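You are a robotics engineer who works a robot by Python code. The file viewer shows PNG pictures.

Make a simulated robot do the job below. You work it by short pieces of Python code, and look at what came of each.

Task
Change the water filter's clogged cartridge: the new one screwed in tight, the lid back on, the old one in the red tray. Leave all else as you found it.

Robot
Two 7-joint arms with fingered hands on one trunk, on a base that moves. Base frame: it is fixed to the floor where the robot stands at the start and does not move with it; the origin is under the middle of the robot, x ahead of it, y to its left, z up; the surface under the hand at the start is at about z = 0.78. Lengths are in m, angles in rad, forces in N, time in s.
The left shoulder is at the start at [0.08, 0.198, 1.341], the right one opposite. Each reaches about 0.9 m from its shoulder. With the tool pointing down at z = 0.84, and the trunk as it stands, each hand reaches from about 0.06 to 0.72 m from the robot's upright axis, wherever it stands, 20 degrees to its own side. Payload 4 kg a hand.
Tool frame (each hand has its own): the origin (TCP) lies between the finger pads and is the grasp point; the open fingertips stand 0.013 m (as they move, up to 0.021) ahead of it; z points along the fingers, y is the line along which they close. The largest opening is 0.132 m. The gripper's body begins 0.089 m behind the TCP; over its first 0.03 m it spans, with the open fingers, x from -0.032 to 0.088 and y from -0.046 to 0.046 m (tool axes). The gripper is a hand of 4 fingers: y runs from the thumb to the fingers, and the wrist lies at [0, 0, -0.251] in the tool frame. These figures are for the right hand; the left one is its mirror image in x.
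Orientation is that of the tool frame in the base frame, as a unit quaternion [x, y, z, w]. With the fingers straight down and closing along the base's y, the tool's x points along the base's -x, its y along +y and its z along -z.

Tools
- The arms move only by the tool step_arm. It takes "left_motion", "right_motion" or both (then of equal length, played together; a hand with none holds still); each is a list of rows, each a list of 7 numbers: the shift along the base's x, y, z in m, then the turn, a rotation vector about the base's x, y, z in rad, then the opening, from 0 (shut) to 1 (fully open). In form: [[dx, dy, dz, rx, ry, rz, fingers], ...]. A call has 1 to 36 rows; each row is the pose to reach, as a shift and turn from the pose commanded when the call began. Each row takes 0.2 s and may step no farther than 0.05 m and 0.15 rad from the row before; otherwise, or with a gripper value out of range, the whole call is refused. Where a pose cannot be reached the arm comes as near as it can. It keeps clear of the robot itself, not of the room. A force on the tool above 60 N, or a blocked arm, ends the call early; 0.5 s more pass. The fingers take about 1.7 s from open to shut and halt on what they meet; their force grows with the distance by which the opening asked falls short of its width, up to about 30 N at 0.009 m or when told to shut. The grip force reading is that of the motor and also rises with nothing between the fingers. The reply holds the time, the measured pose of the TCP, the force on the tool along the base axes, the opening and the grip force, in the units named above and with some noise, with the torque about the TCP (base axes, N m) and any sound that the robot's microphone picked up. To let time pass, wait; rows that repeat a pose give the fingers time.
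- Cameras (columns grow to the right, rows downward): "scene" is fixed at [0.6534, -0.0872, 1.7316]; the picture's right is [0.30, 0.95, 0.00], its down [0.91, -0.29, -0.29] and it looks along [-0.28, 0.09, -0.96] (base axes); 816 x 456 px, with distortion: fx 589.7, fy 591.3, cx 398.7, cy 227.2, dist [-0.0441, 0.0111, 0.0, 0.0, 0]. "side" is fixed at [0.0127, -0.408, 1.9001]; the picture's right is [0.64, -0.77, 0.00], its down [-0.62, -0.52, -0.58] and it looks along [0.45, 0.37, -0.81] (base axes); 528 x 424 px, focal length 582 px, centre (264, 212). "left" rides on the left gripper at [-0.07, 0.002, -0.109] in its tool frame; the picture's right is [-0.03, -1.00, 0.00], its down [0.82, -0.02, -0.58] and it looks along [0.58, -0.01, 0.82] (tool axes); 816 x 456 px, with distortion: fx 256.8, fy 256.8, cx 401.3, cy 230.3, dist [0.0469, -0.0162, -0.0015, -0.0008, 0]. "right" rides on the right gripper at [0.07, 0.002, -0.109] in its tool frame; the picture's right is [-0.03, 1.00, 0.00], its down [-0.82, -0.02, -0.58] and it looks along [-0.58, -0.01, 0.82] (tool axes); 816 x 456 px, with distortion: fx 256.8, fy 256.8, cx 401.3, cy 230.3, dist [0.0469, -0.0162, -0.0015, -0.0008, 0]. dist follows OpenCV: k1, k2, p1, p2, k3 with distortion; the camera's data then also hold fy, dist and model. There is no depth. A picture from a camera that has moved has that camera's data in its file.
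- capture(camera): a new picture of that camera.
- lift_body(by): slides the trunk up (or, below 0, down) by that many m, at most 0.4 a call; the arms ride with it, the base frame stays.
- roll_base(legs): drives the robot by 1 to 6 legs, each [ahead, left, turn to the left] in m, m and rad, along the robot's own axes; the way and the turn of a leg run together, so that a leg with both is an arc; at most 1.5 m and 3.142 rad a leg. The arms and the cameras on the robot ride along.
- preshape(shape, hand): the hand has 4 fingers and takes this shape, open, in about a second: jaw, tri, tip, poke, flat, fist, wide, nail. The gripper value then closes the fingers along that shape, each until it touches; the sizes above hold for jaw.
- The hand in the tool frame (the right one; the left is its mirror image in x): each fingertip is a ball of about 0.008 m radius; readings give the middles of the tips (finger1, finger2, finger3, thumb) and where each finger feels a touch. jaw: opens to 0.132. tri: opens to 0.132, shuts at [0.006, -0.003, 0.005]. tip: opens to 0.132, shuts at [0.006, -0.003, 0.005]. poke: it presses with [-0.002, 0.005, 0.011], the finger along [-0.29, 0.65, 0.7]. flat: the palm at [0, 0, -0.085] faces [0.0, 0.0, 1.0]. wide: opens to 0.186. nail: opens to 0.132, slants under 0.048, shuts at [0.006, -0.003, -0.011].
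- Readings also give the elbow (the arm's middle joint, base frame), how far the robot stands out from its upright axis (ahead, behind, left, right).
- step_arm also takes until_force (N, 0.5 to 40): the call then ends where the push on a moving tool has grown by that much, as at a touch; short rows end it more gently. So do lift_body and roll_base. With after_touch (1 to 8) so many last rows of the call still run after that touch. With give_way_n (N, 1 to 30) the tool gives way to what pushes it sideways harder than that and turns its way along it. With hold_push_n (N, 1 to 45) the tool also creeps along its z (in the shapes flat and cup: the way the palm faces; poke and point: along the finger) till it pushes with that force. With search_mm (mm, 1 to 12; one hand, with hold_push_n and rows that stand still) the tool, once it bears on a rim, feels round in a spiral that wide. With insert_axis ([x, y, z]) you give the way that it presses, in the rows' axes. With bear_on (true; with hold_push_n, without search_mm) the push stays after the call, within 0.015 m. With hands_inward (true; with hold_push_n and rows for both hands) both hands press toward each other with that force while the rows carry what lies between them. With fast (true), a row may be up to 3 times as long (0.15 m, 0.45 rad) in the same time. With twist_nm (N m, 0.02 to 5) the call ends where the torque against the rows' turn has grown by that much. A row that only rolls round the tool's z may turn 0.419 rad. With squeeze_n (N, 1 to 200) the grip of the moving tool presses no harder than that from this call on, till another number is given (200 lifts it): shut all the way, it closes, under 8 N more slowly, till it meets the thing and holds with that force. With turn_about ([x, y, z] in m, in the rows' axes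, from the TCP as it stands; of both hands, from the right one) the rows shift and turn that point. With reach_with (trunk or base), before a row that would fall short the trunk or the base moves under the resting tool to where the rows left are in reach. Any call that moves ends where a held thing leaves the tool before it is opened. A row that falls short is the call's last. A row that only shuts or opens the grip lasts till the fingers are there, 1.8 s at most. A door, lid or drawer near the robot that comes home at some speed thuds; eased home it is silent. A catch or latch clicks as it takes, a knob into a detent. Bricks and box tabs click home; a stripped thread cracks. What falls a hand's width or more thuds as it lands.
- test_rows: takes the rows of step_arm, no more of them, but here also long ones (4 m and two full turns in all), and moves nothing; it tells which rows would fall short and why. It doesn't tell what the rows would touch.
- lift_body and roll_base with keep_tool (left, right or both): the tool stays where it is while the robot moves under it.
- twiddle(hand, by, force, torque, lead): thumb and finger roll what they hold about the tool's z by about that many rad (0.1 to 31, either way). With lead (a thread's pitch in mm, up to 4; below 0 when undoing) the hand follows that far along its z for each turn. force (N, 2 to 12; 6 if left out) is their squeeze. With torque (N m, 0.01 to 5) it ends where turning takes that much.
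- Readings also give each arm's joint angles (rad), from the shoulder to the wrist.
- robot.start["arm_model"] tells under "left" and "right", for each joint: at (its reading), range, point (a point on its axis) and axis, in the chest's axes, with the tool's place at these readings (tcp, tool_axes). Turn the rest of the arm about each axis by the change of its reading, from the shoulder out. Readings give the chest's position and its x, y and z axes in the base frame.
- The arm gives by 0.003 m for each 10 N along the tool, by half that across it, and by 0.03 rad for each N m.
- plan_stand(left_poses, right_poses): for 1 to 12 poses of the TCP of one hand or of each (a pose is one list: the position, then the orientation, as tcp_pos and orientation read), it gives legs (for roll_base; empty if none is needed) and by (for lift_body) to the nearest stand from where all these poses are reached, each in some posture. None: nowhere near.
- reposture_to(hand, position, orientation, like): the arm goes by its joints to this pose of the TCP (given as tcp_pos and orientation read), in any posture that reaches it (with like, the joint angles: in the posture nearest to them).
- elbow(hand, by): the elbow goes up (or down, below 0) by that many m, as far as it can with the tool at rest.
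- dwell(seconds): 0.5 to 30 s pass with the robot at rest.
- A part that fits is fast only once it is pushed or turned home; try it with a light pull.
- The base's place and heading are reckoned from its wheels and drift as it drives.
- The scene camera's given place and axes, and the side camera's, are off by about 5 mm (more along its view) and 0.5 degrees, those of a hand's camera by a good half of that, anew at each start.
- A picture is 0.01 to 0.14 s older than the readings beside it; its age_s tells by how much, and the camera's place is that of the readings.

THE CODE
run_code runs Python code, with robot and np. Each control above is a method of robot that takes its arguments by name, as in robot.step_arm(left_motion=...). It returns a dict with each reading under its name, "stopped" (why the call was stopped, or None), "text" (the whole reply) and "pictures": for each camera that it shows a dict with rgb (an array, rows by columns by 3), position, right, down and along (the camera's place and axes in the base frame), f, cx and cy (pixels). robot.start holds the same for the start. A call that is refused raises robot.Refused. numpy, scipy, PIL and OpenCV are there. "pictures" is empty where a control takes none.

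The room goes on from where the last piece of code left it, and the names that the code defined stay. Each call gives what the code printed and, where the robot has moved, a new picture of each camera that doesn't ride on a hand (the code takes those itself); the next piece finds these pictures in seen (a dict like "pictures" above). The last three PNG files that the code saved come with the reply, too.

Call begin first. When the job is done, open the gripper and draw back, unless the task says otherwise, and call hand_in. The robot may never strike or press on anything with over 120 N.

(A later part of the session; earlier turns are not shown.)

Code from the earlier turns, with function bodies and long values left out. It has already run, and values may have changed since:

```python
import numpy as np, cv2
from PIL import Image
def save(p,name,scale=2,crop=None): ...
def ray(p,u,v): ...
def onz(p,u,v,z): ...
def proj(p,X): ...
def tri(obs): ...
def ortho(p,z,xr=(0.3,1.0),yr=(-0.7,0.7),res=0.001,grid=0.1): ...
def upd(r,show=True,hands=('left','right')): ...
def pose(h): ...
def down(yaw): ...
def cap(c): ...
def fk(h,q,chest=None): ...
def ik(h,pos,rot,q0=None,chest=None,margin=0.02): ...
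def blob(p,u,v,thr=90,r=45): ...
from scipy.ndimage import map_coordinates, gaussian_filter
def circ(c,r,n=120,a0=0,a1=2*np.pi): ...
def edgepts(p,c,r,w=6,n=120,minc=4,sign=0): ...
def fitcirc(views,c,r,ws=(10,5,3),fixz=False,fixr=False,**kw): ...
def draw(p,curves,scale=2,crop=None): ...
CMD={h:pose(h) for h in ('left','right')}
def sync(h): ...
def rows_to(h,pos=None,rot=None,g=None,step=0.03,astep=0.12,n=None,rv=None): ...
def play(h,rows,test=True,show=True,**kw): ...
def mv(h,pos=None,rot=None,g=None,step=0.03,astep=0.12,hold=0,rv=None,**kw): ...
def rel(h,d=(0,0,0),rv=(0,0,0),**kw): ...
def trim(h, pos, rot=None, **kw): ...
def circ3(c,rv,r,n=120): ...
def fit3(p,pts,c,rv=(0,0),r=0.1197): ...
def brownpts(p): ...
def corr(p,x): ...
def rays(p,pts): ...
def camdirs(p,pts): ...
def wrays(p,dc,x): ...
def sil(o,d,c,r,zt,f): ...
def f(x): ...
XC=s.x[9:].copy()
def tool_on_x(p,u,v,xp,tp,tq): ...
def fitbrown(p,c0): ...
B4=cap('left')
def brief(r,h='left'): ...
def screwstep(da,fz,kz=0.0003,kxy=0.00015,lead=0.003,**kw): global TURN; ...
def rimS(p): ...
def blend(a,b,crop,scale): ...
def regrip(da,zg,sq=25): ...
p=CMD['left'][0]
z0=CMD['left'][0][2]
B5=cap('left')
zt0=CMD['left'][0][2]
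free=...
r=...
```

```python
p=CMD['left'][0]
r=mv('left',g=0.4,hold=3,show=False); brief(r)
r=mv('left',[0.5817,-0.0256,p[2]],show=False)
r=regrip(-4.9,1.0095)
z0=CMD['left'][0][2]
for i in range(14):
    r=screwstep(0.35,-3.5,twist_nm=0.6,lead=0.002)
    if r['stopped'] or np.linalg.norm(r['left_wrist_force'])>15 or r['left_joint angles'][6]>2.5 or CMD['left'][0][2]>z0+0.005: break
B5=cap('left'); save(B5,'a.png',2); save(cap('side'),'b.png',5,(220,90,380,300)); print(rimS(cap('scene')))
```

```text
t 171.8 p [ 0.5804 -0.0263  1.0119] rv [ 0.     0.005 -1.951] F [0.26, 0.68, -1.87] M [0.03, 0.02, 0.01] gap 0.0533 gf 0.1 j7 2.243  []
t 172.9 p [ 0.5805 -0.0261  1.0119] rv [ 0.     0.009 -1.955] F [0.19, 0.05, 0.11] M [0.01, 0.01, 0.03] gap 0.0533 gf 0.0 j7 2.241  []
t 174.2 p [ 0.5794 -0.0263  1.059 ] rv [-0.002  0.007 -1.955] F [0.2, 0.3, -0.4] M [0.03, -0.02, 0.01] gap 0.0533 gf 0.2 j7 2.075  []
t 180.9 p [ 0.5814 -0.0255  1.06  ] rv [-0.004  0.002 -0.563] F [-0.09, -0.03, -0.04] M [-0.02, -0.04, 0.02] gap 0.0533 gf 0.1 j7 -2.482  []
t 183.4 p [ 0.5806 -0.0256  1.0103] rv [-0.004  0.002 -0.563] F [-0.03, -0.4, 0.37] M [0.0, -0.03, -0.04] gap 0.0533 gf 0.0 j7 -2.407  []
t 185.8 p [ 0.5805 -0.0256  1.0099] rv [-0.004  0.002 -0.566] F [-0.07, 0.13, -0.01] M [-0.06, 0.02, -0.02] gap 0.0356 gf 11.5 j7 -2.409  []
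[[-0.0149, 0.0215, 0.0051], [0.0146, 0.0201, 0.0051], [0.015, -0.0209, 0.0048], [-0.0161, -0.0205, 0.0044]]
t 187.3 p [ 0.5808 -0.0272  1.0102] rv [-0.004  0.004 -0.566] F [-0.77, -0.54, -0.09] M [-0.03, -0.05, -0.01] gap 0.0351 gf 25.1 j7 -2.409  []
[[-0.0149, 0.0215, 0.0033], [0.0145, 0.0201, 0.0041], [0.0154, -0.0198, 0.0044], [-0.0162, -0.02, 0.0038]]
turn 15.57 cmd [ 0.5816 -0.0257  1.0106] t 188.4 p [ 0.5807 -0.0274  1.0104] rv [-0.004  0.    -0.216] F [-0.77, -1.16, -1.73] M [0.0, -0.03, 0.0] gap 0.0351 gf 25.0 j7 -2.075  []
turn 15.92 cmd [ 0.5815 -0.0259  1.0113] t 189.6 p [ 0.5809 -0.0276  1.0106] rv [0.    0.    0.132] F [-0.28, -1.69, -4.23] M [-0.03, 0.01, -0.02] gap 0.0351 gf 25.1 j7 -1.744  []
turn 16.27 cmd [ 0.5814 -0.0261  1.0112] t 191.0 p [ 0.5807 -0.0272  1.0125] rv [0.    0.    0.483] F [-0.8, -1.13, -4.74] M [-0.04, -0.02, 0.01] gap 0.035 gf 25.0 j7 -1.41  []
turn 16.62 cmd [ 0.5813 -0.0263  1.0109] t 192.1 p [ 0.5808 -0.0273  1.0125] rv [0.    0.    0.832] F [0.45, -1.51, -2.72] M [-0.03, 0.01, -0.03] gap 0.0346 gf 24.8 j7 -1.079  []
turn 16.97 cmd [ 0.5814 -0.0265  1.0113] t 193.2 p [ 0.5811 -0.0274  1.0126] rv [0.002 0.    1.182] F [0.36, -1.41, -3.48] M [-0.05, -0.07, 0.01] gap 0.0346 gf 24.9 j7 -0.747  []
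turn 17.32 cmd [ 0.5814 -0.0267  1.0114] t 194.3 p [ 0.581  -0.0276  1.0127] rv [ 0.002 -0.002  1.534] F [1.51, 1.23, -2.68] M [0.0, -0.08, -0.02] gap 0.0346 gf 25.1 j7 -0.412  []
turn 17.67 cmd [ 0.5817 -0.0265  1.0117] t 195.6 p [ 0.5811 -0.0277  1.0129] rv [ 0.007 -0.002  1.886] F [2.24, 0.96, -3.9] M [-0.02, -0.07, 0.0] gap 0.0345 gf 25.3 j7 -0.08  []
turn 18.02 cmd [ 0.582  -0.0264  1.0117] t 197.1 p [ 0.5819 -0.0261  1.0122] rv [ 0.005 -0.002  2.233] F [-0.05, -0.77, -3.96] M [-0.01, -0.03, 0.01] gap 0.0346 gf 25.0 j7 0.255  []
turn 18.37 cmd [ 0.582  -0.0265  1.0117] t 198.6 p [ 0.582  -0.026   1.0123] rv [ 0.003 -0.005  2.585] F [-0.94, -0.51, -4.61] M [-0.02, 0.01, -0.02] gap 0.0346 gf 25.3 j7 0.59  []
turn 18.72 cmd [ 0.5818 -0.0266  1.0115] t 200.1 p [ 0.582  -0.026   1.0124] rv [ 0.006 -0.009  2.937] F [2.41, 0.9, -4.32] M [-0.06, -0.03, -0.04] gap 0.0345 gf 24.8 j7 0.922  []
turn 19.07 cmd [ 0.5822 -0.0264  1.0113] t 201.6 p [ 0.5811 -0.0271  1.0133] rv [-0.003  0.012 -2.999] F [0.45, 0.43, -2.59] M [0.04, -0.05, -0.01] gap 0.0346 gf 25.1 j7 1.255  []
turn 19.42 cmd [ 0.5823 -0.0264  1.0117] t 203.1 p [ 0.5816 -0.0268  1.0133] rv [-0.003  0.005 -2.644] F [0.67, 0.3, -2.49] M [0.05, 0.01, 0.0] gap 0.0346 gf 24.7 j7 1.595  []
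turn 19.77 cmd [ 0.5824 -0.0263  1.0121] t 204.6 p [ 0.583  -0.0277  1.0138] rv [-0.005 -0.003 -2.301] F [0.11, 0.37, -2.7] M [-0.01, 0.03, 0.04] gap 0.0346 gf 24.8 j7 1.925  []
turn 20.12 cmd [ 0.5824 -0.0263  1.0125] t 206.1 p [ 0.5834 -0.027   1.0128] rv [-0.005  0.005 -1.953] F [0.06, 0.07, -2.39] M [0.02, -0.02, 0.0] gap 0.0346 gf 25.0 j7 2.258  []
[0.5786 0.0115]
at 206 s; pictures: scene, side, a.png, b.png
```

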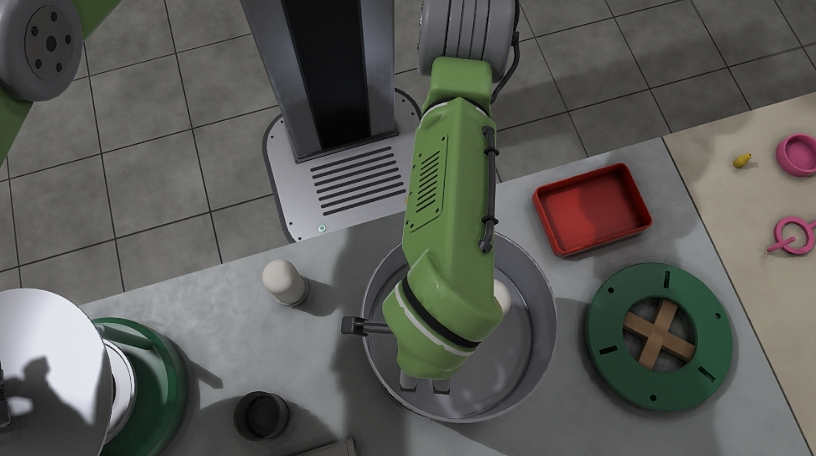

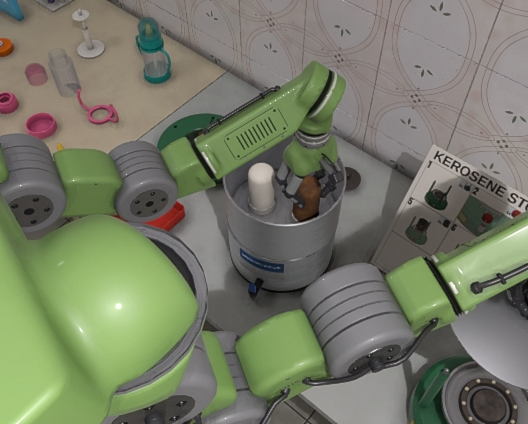

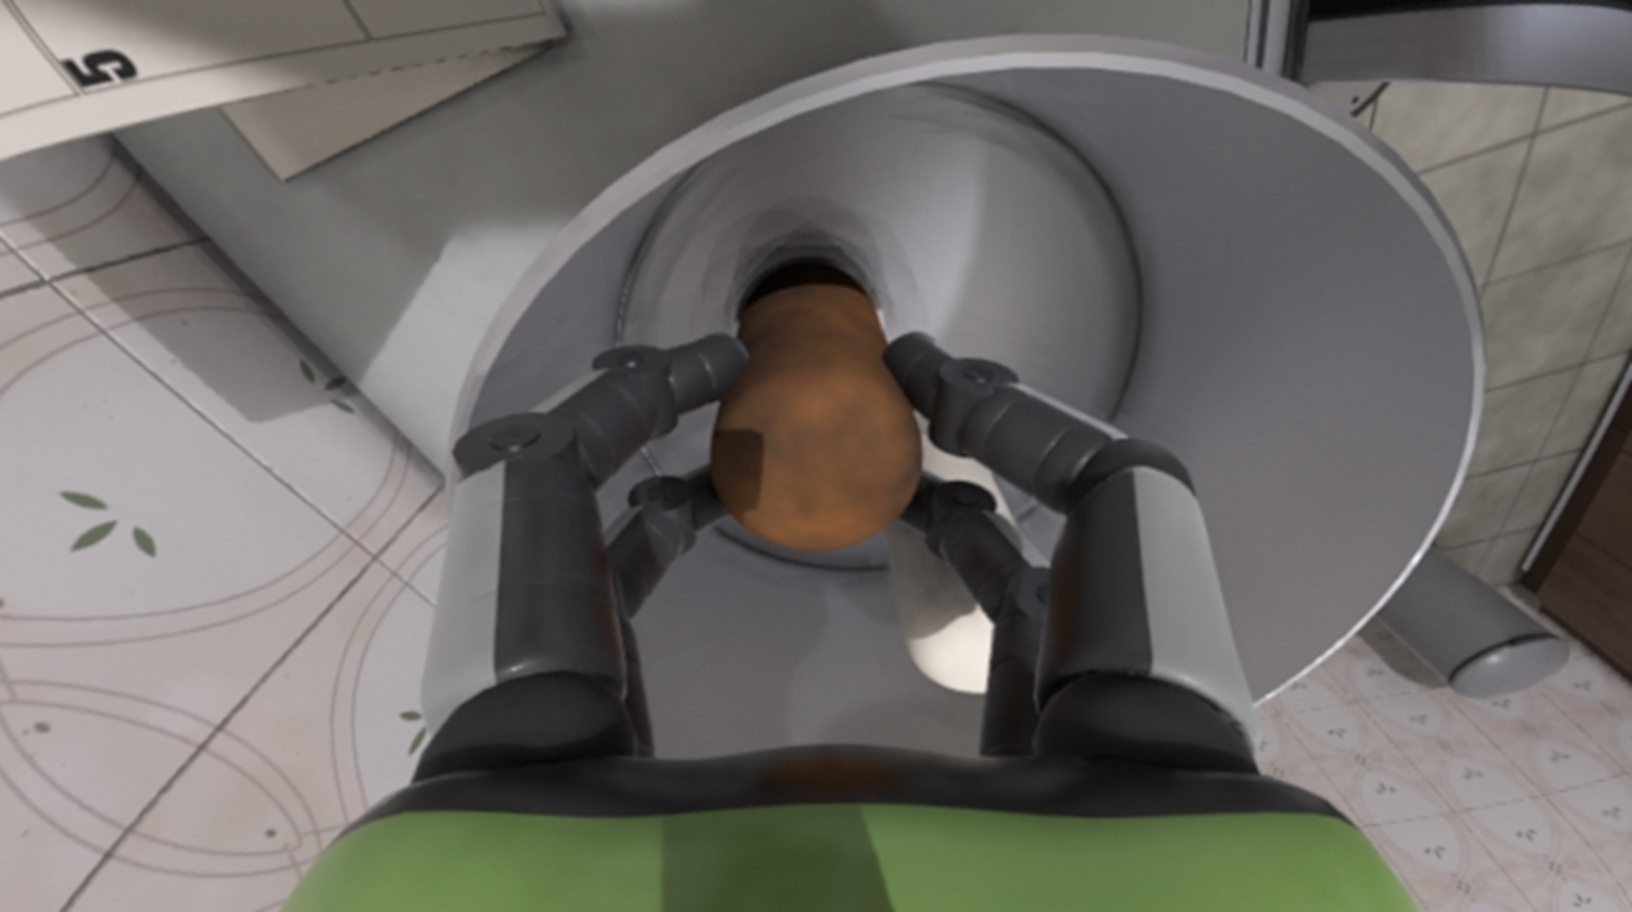

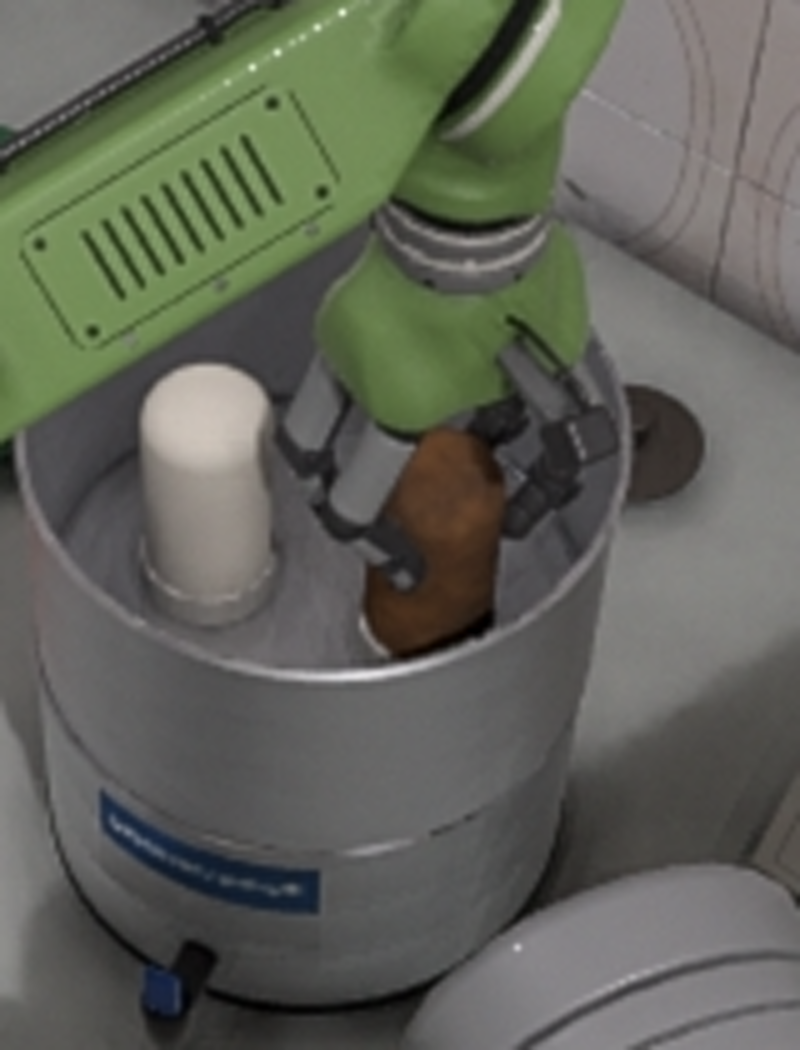

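```python
OFF=(CMD['left'][0].copy(),pose('left')[0].copy()); zt0=CMD['left'][0][2]; free=True
for i in range(5):
    r=rel('left',[0,0,0.0008],hold=3,show=False); print(CMD['left'][0],end=' '); brief(r)
    if r['left_mean force'][2]<-4.8: free=False; break
if not free:
    r=rel('left',[0,0,zt0-0.0005-CMD['left'][0][2]],hold=2,show=False); brief(r)
else:
    r=rel('left',[0,0,0.03],step=0.003,until_force=3,hold=2)
print(free,OFF)
save(cap('left'),'a.png',2); save(cap('side'),'b.png',5,(220,90,380,300))
```

```text
[ 0.5824 -0.0263  1.0133] t 207.4 p [ 0.5834 -0.0271  1.0128] rv [-0.005  0.005 -1.955] F [0.33, 0.23, -2.82] M [-0.02, -0.08, -0.04] gap 0.0349 gf 25.5 j7 2.258  []
[ 0.5824 -0.0263  1.0141] t 208.7 p [ 0.5816 -0.0267  1.0143] rv [-0.005  0.005 -1.955] F [0.32, -0.34, -2.54] M [-0.03, -0.01, -0.02] gap 0.0348 gf 25.1 j7 2.257  []
[ 0.5824 -0.0263  1.0149] t 210.0 p [ 0.5822 -0.0267  1.0156] rv [-0.005  0.005 -1.955] F [0.47, -0.1, -2.45] M [-0.03, -0.01, 0.01] gap 0.0348 gf 24.8 j7 2.253  []
[ 0.5824 -0.0263  1.0157] t 211.3 p [ 0.5818 -0.0267  1.0163] rv [-0.005  0.005 -1.955] F [-0.19, 0.18, -2.67] M [0.01, 0.01, -0.03] gap 0.0348 gf 25.2 j7 2.25  []
[ 0.5824 -0.0263  1.0165] t 212.6 p [ 0.5831 -0.0259  1.017 ] rv [-0.005  0.005 -1.955] F [0.03, -0.11, -2.66] M [0.04, 0.0, -0.04] gap 0.0348 gf 24.9 j7 2.248  []
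t 216.4 stopped: None
  left p [0.5818, -0.0269, 1.0474] q [0.829, 0.559, -0.002, -0.002] F [0.2, 0.3, -2.8] M [0.04, -0.03, 0.0] gap 0.0349 gf 25.0 
    j [-0.421, 0.569, 0.394, 0.99, 2.115, 2.555, 2.15]
   * left_mean force: [-0.11, -0.01, -2.67]
   * left_touch: [[-0.0163, 0.0206, 0.0039], [0.0154, 0.0189, 0.0037], [0.0165, -0.0193, 0.0047], [-0.0155, -0.0205, 0.0035]]
   * right_mean force: [0.06, -0.04, -2.49]
   * right_touch: [-, -, [-0.0186, -0.007, 0.0009], -]
   * left joints allow a turn about the tool's z of: [5.411, -0.873]
True (array([ 0.5824, -0.0263,  1.0125]), array([ 0.5834, -0.027 ,  1.0128]))
at 216 s; pictures: scene, side, a.png, b.png
```

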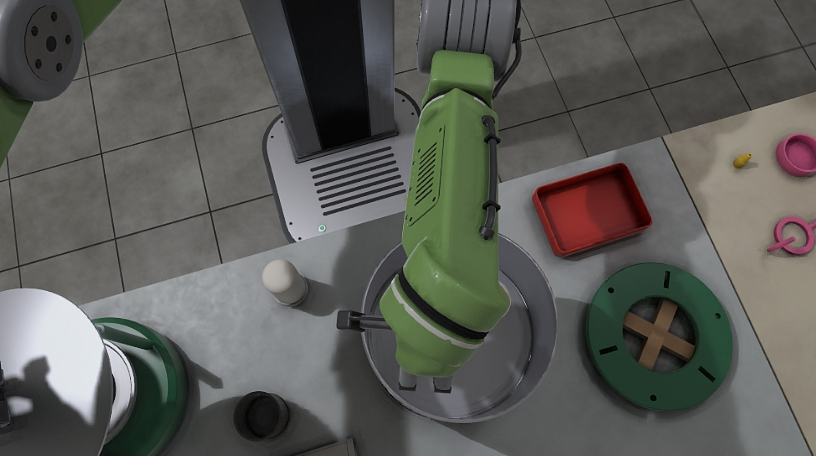

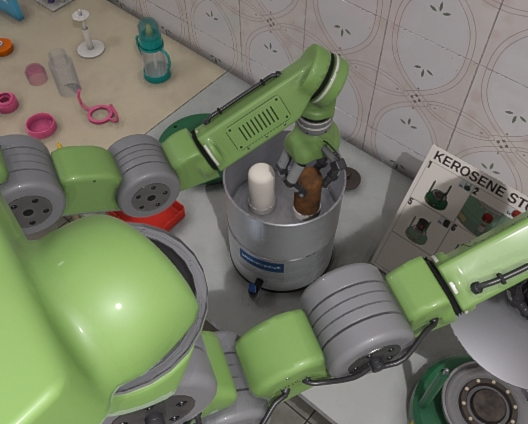

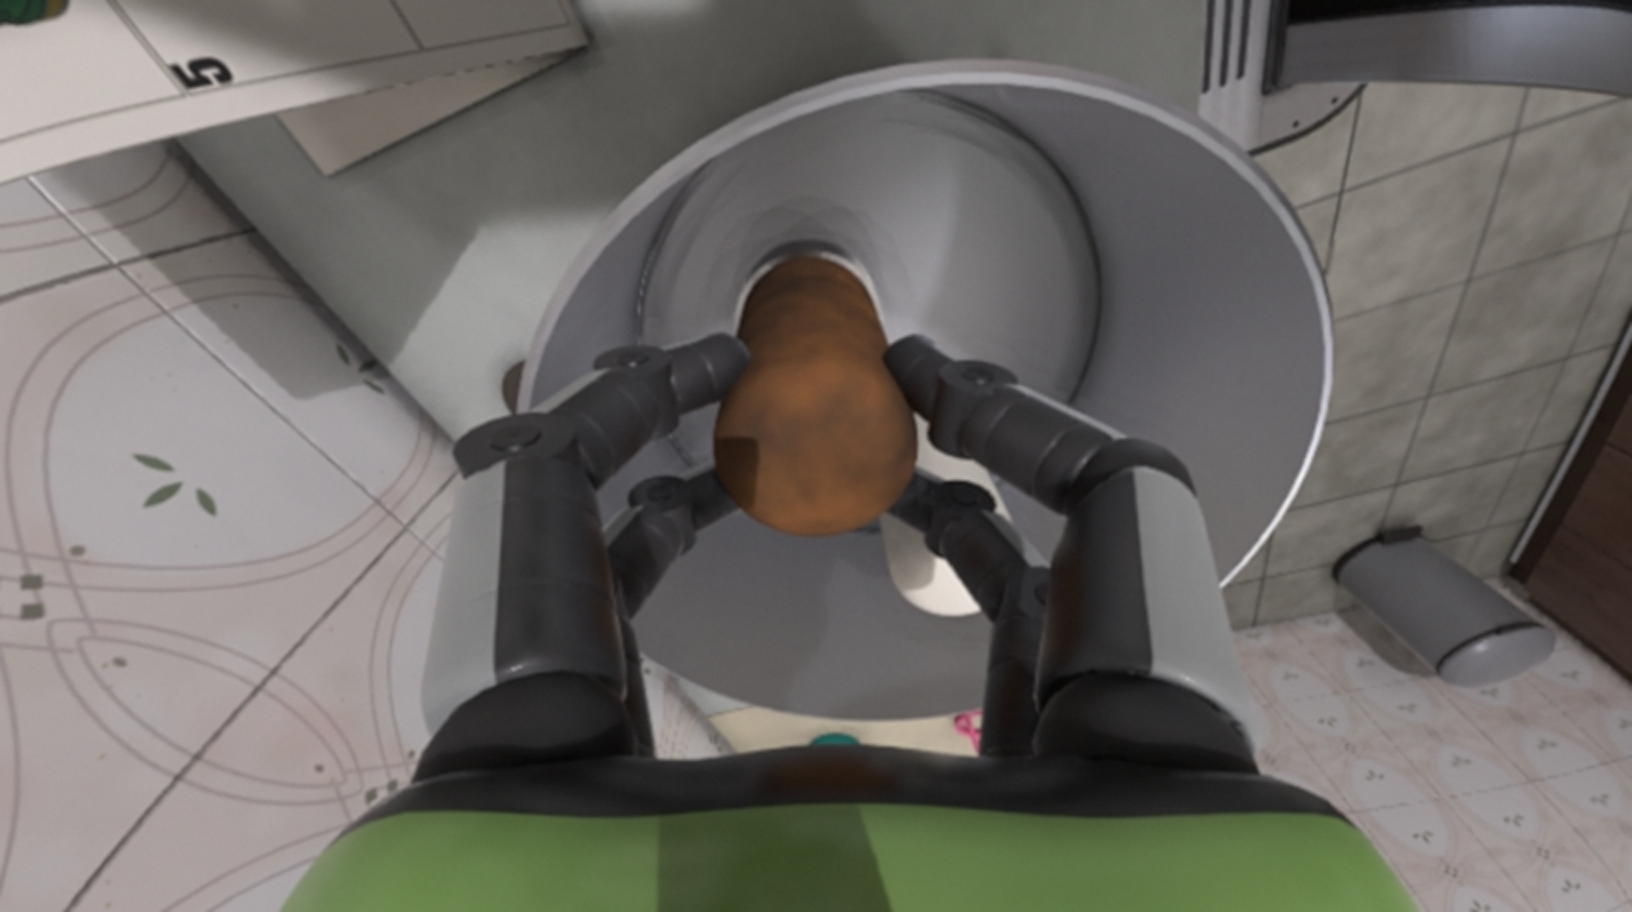

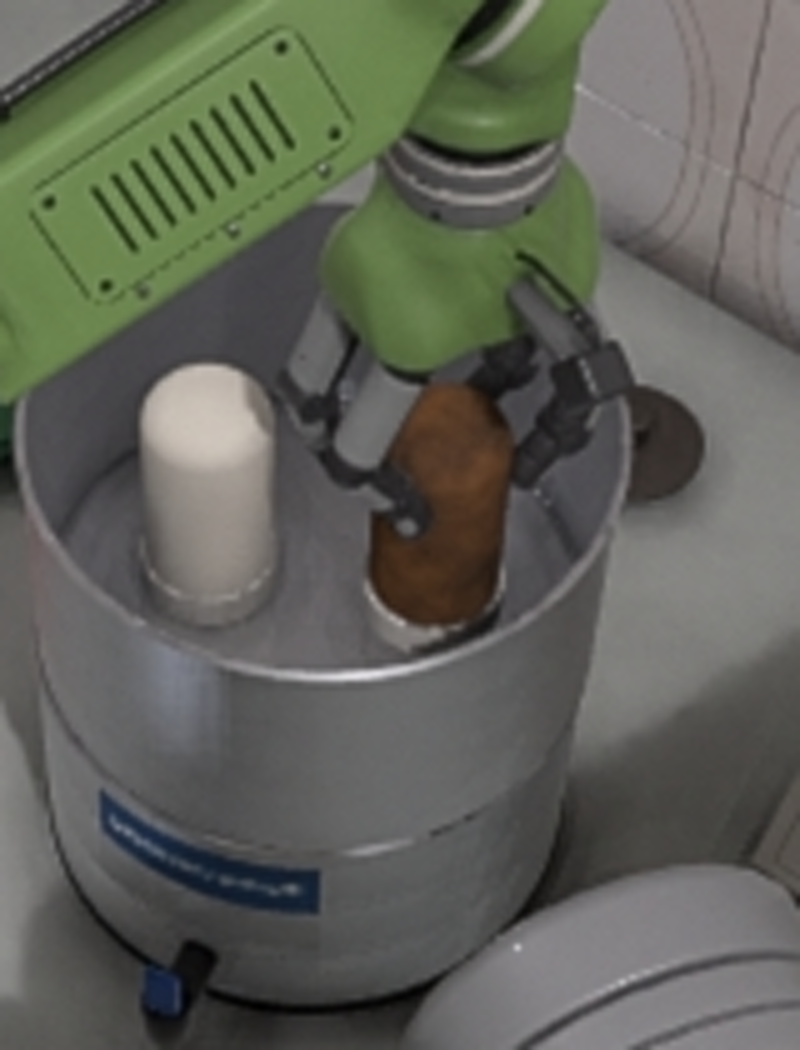

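```python
def topedge(p):
    im=gaussian_filter(p['rgb'].astype(float),(0.7,0.7,0)); s=im[...,0]-im[...,2]
    col=s[230:300,400:416].mean(1); th=(col[:20].mean()+col[-12:].mean())/2
    i=np.nonzero(col>th)[0].max(); return 230+i+(col[i]-th)/(col[i]-col[i+1])
print(topedge(B4),topedge(B5))
a=cap('left'); print(topedge(a))
r=mv('left',g=0,hold=2,squeeze_n=200,show=False); brief(r); print(r['left_fingertips'])
b=cap('left'); print(topedge(b))
r=upd(robot.dwell(seconds=1.0),False); brief(r)
c=cap('left'); print(topedge(c))
Image.fromarray(np.hstack([cv2.resize(np.ascontiguousarray(x['rgb'][100:300,330:490]),None,fx=3,fy=3,interpolation=cv2.INTER_CUBIC) for x in (B5,a,c)])).save('a.png')
```

```text
271.02494907348967 274.6658373235734
267.1961923022927
t 217.5 p [ 0.5819 -0.0268  1.0475] rv [-0.005  0.005 -1.953] F [0.2, 0.03, -2.49] M [0.01, 0.0, -0.01] gap 0.0346 gf 29.9 j7 2.15  []
[[-0.0185, 0.0221, 0.0032], [0.0174, 0.0228, 0.0041], [0.0182, -0.0226, 0.0051], [-0.0183, -0.0235, 0.0041]]
267.2481620599367
t 218.5 p [ 0.5819 -0.0268  1.0475] rv [-0.005  0.005 -1.953] F [-0.05, 0.05, -2.49] M [-0.01, -0.01, -0.01] gap 0.0346 gf 29.8 j7 2.15  []
267.2227311792188
at 219 s; pictures: scene, side, a.png
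```

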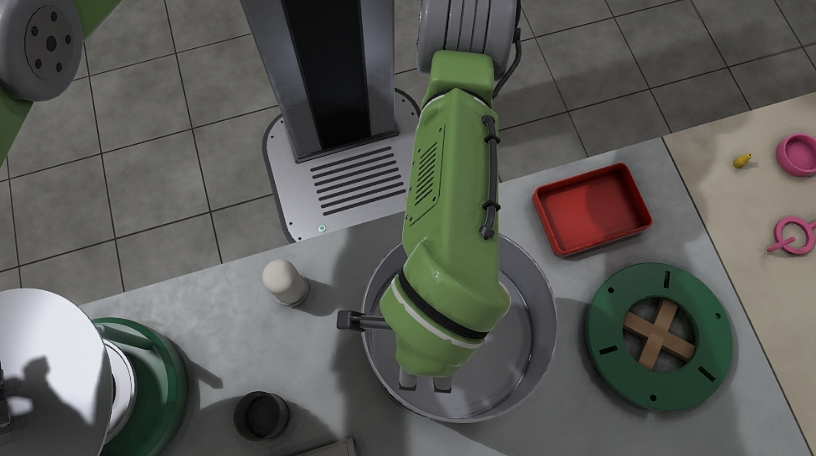

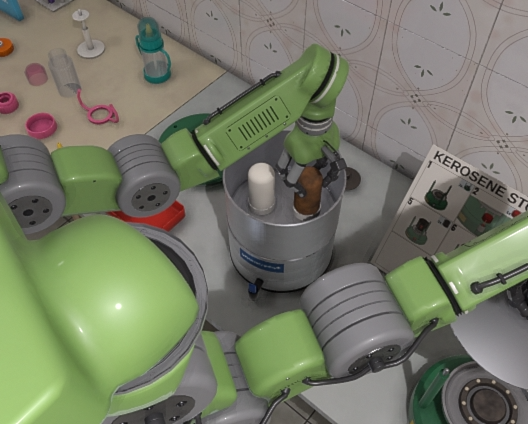

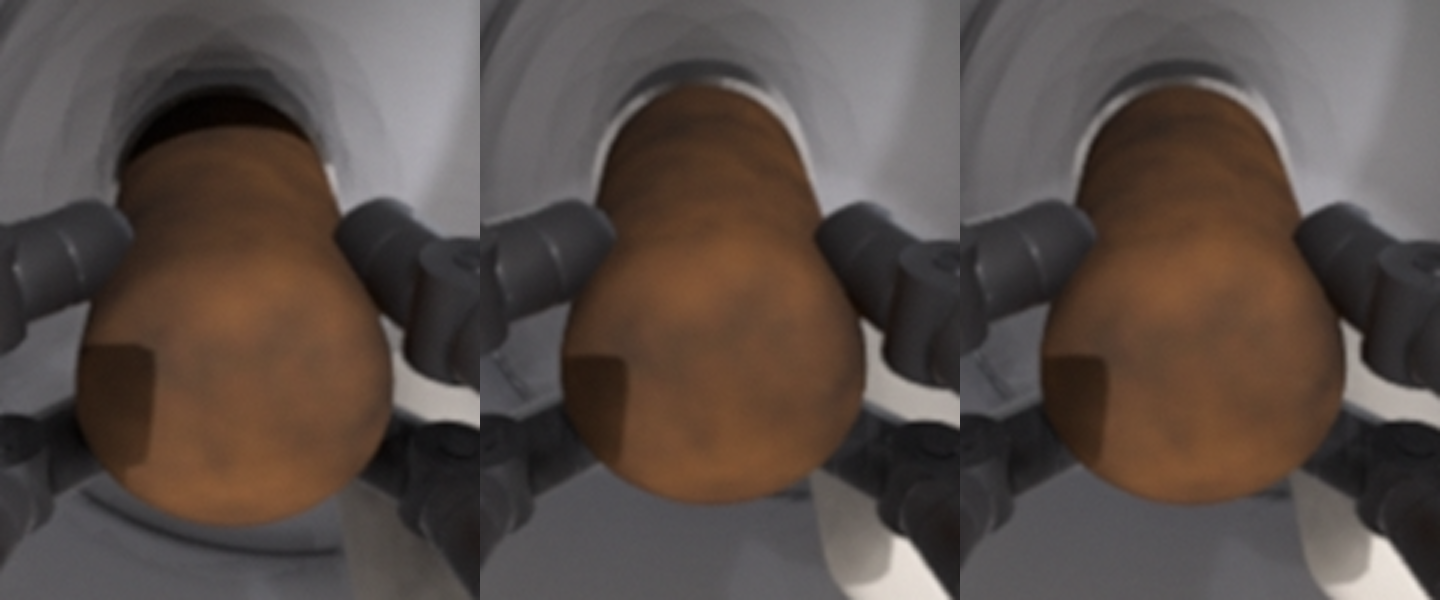

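```python
for i in range(4):
    r=rel('left',[0,0,0.015],step=0.003,hold=1,show=False); brief(r)
    c=cap('left'); te=topedge(c); print(te,r['chest position'])
    if te<264.5: break
save(c,'a.png',2); save(cap('side'),'b.png',5,(220,60,380,270))
```

```text
t 220.2 p [ 0.582  -0.0283  1.0618] rv [-0.005  0.005 -1.955] F [0.0, -0.8, -3.1] M [-0.02, 0.0, -0.01] gap 0.0346 gf 29.9 j7 2.096  []
267.21222412390694 [0.0053, -0.0024, 1.4271]
t 221.9 p [ 0.582  -0.0276  1.0779] rv [-0.005  0.005 -1.953] F [0.1, -0.3, -2.6] M [-0.03, 0.01, -0.02] gap 0.0346 gf 30.0 j7 2.049  []
267.21901184824344 [0.0053, -0.0024, 1.4271]
t 223.6 p [ 0.5827 -0.027   1.0939] rv [-0.005  0.005 -1.955] F [0.6, 0.0, -3.2] M [-0.01, 0.01, -0.01] gap 0.0346 gf 30.1 j7 2.032  []
267.2119648280727 [0.0044, -0.0017, 1.4328]
t 226.1 p [ 0.5812 -0.0286  1.1084] rv [-0.005  0.005 -1.955] F [-0.4, 0.3, -2.0] M [-0.01, -0.01, -0.01] gap 0.0346 gf 30.4 j7 2.051  []
267.24202456838185 [0.0042, -0.0017, 1.4328]
at 226 s; pictures: scene, side, a.png, b.png
```

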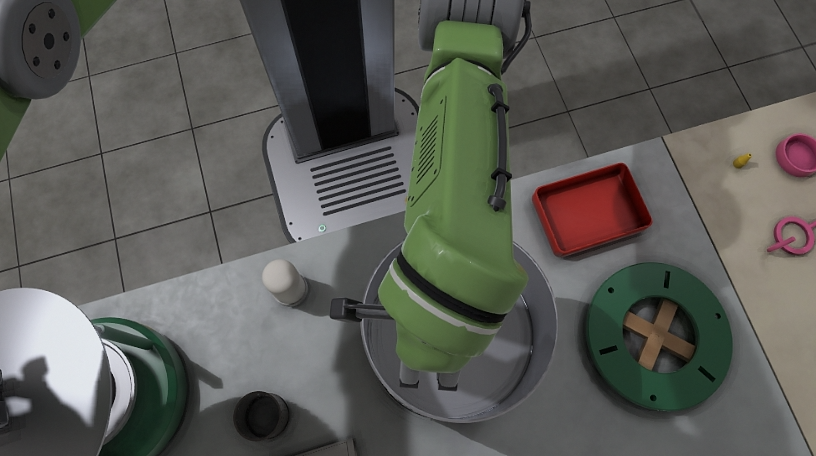

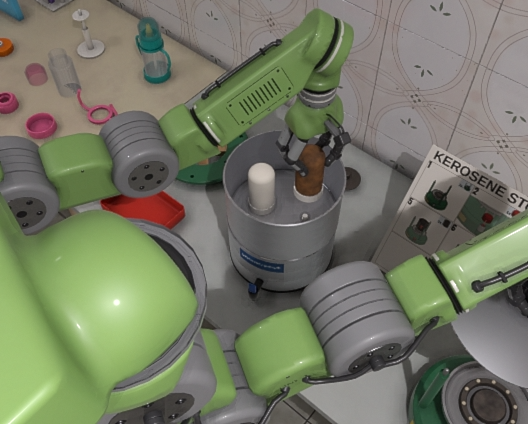

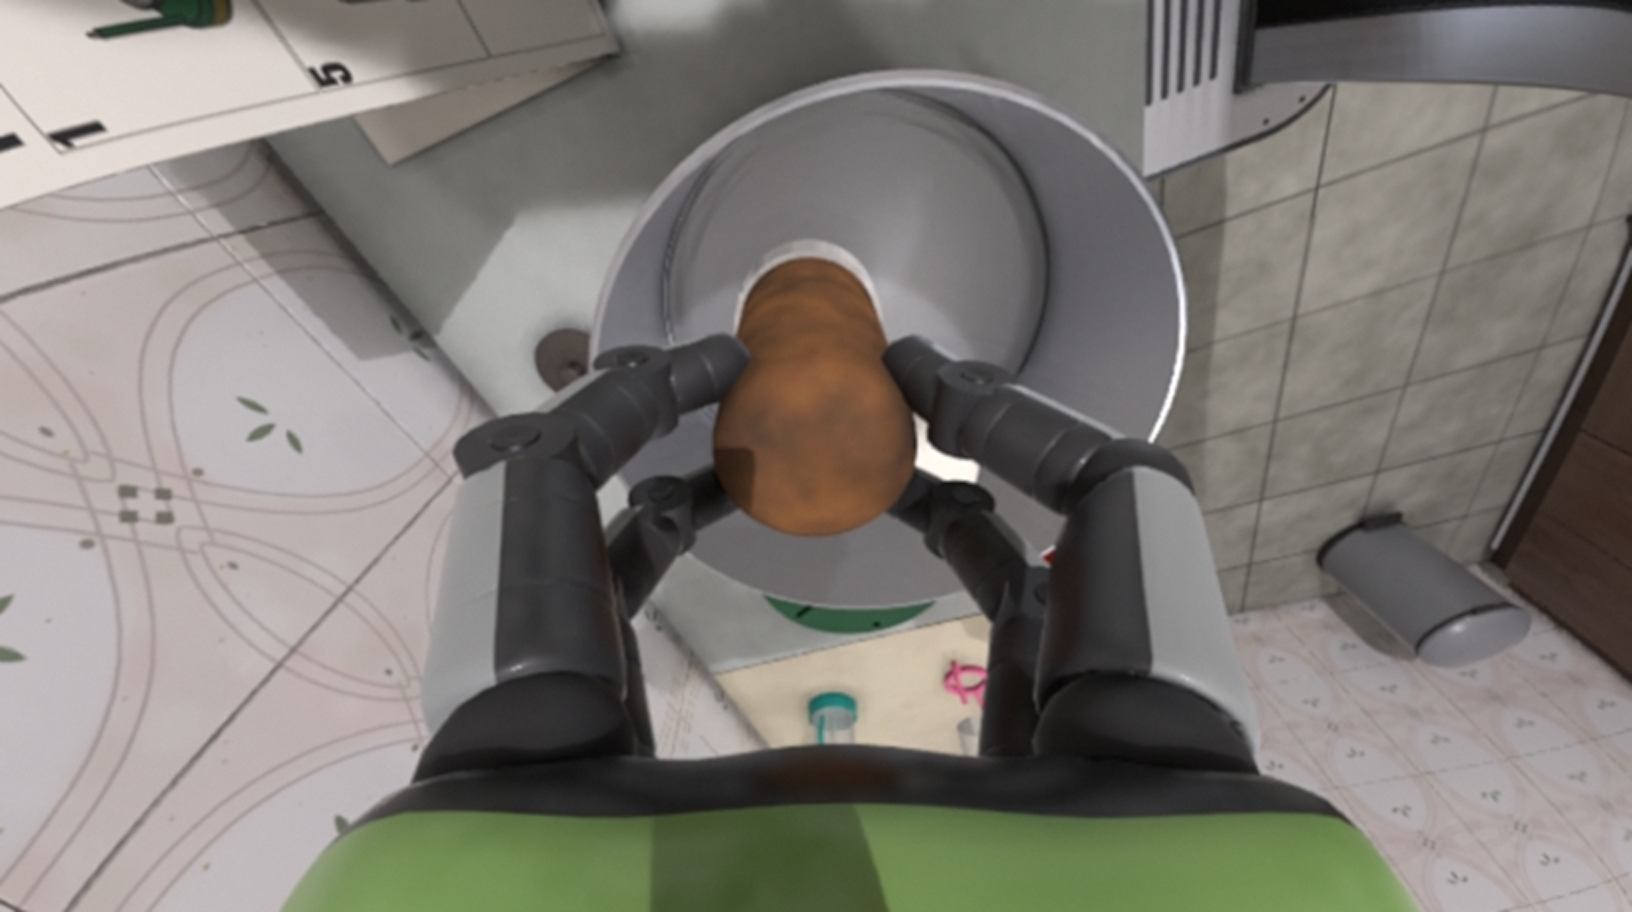

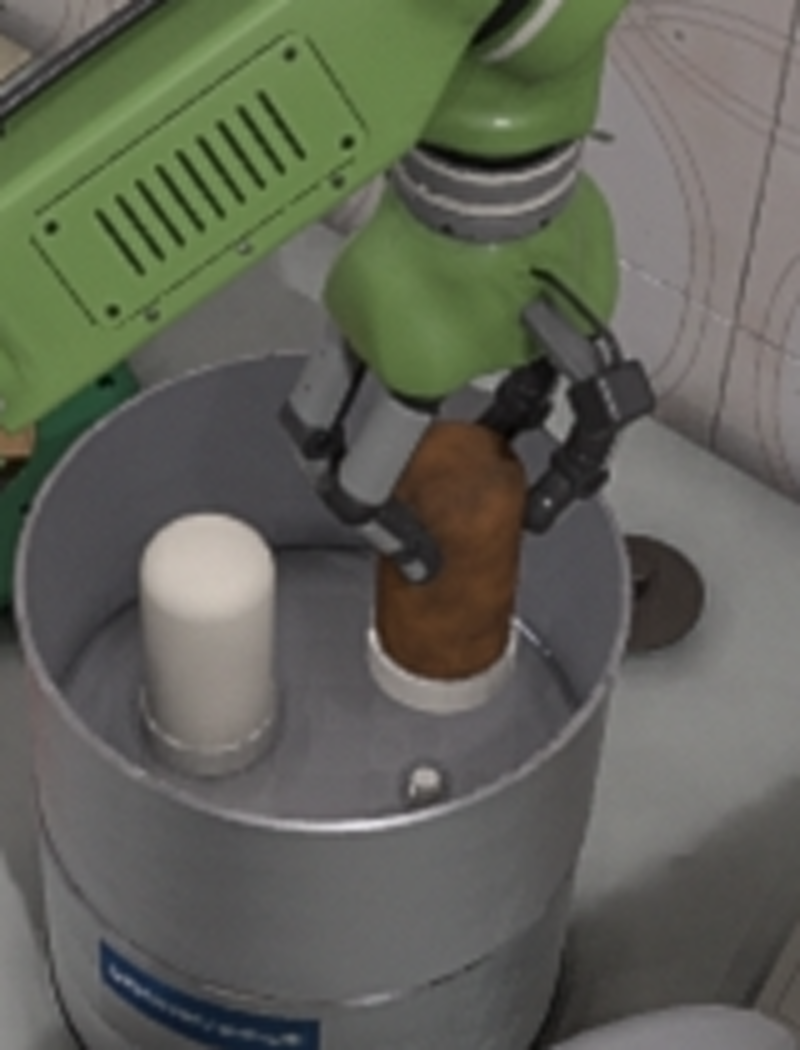

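```python
r=mv('left',[0.582,-0.0263,1.17],step=0.008,show=False); brief(r); print(topedge(cap('left')))
r=mv('left',[0.60,0.12,1.17],step=0.015,show=False); brief(r)
r=mv('left',[0.58,0.27,1.165],step=0.015,show=False); brief(r)
r=mv('left',[0.45,0.325,1.03],down(np.pi),step=0.015,astep=0.08,hold=2,show=False); brief(r)
T1=cap('left'); print(topedge(T1)); save(T1,'a.png',2)
S3=cap('scene'); save(S3,'b.png',4,(340,200,600,440))
```

```text
t 228.2 p [ 0.582  -0.0284  1.1718] rv [-0.005  0.005 -1.955] F [-0.2, -1.2, -2.6] M [0.02, 0.0, -0.02] gap 0.0346 gf 29.8 j7 2.065  []
267.5651910333862
t 230.8 p [0.6014 0.1194 1.1723] rv [-0.005  0.005 -1.955] F [-0.3, 0.1, -1.8] M [-0.01, -0.01, 0.01] gap 0.0346 gf 30.0 j7 1.791  []
t 234.3 p [0.5795 0.2699 1.1656] rv [-0.005  0.005 -1.955] F [0.3, -0.2, -3.4] M [0.03, 0.0, 0.01] gap 0.0346 gf 30.3 j7 1.527  []
t 238.2 p [0.4489 0.3234 1.0305] rv [-0.006  0.    -3.14 ] F [-0.14, -0.2, -2.45] M [0.01, 0.05, 0.02] gap 0.0346 gf 30.0 j7 0.318  []
268.3575599893056
at 238 s; pictures: scene, side, a.png, b.png
```

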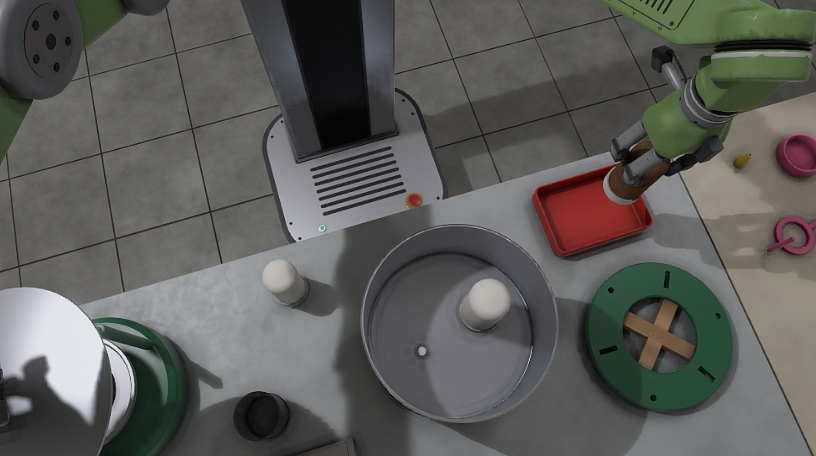

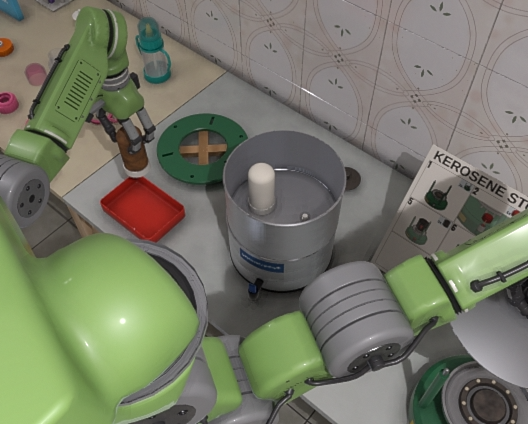

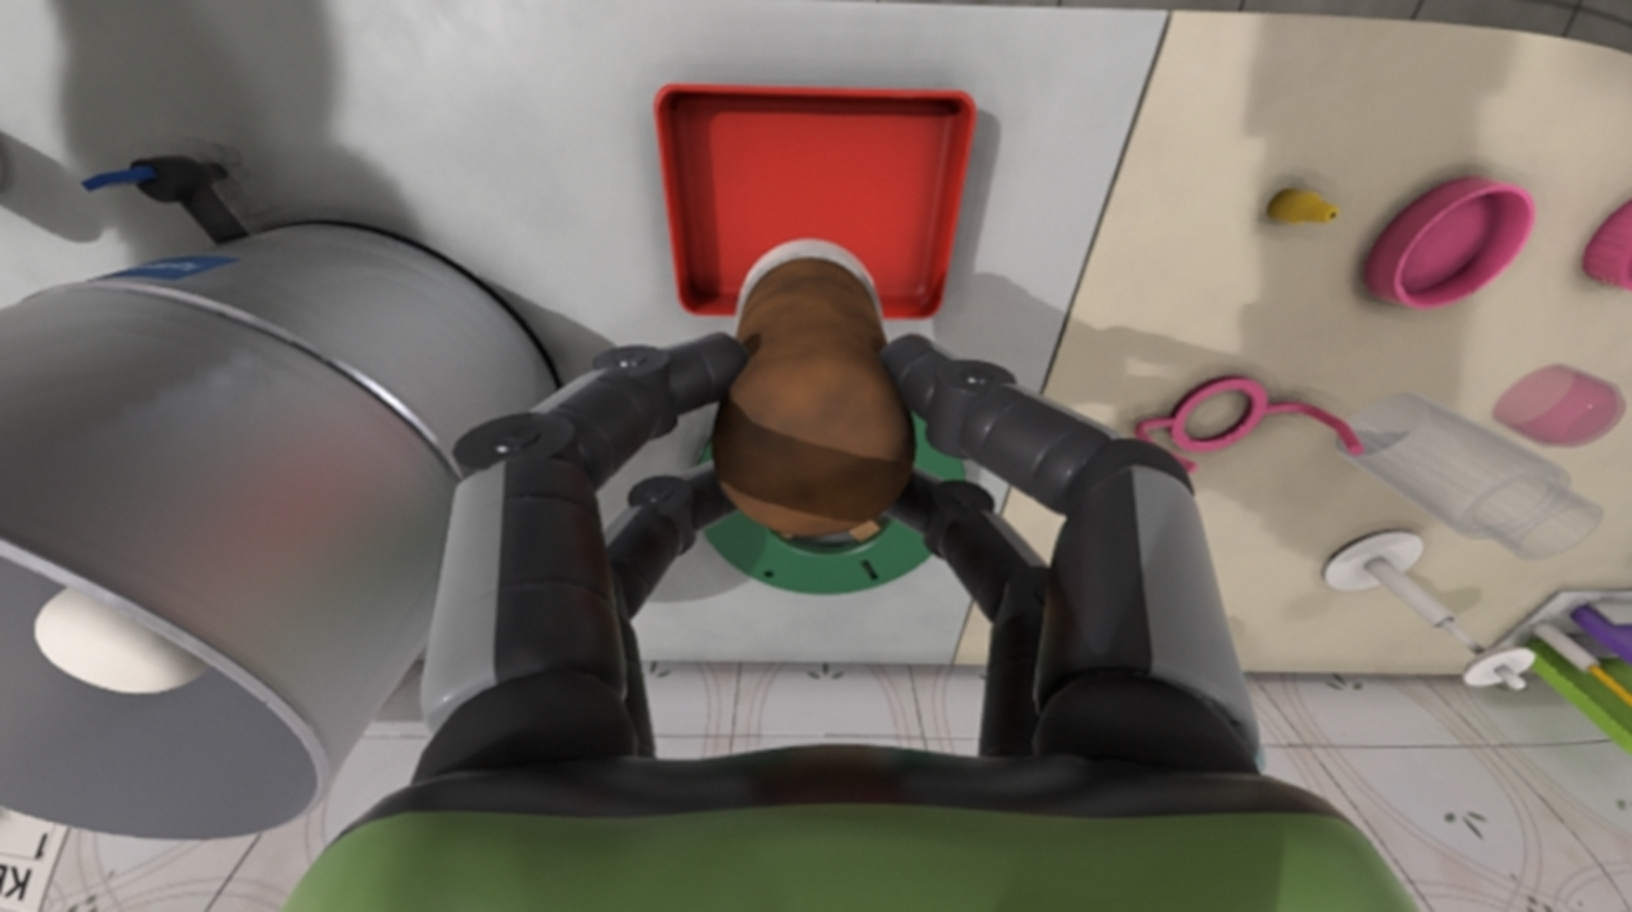

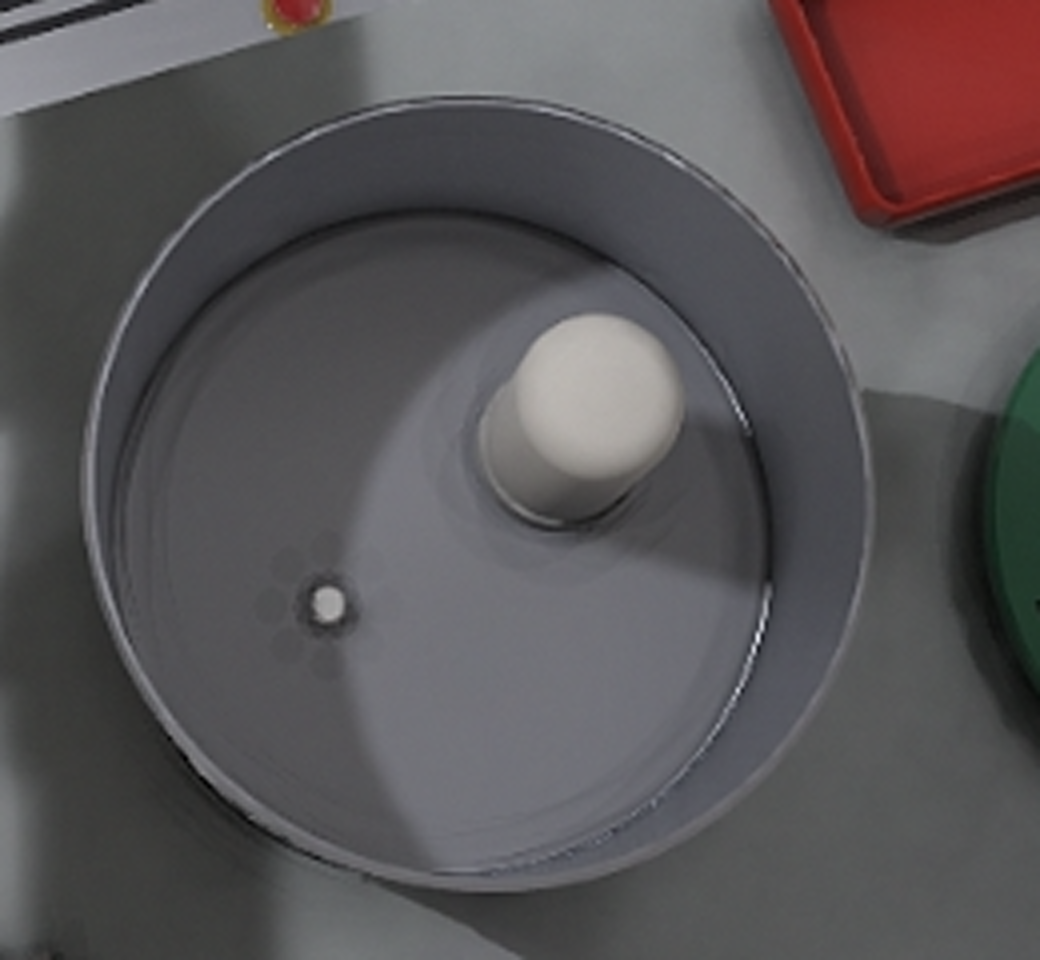

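```python
T1c=corr(T1,XC)
cs=np.array([onz(T1c,u/2,v/2,0.805) for u,v in [(654,83),(978,91),(940,321),(682,316)]]); print(cs,cs.mean(0))
TC=cs.mean(0)[:2]
r=mv('left',[*TC,0.92],down(np.pi),step=0.015,hold=1,show=False); brief(r)
r=mv('left',[*TC,0.86],step=0.002,until_force=2.5,show=False); brief(r)
r=upd(robot.dwell(seconds=0.6),False); brief(r)
T2=cap('left'); print(topedge(T2)); save(T2,'a.png',2)
```

```text
[[0.3787 0.2461 0.805 ]
 [0.3774 0.4151 0.805 ]
 [0.4999 0.4184 0.805 ]
 [0.5004 0.2465 0.805 ]] [0.4391 0.3315 0.805 ]
t 241.2 p [0.4389 0.3306 0.9197] rv [-0.006  0.    -3.14 ] F [0.2, 0.0, -2.5] M [0.0, 0.0, -0.01] gap 0.0346 gf 30.2 j7 0.501  []
t 246.9 p [0.4373 0.3301 0.8761] rv [-0.009  0.    -3.14 ] F [-0.3, -0.5, -1.3] M [-0.03, -0.01, -0.01] gap 0.0346 gf 30.1 j7 0.571 stopped in row 26 (left hand): the force on the tool changed by as much as was asked; the commanded pose now lies on the row's line, as far along as the tool got []
t 247.5 p [0.4374 0.3299 0.8762] rv [-0.009  0.    -3.14 ] F [-0.34, -0.34, -1.7] M [0.0, 0.01, -0.01] gap 0.0346 gf 30.2 j7 0.572  []
268.248603569498
at 248 s; pictures: scene, side, a.png
```

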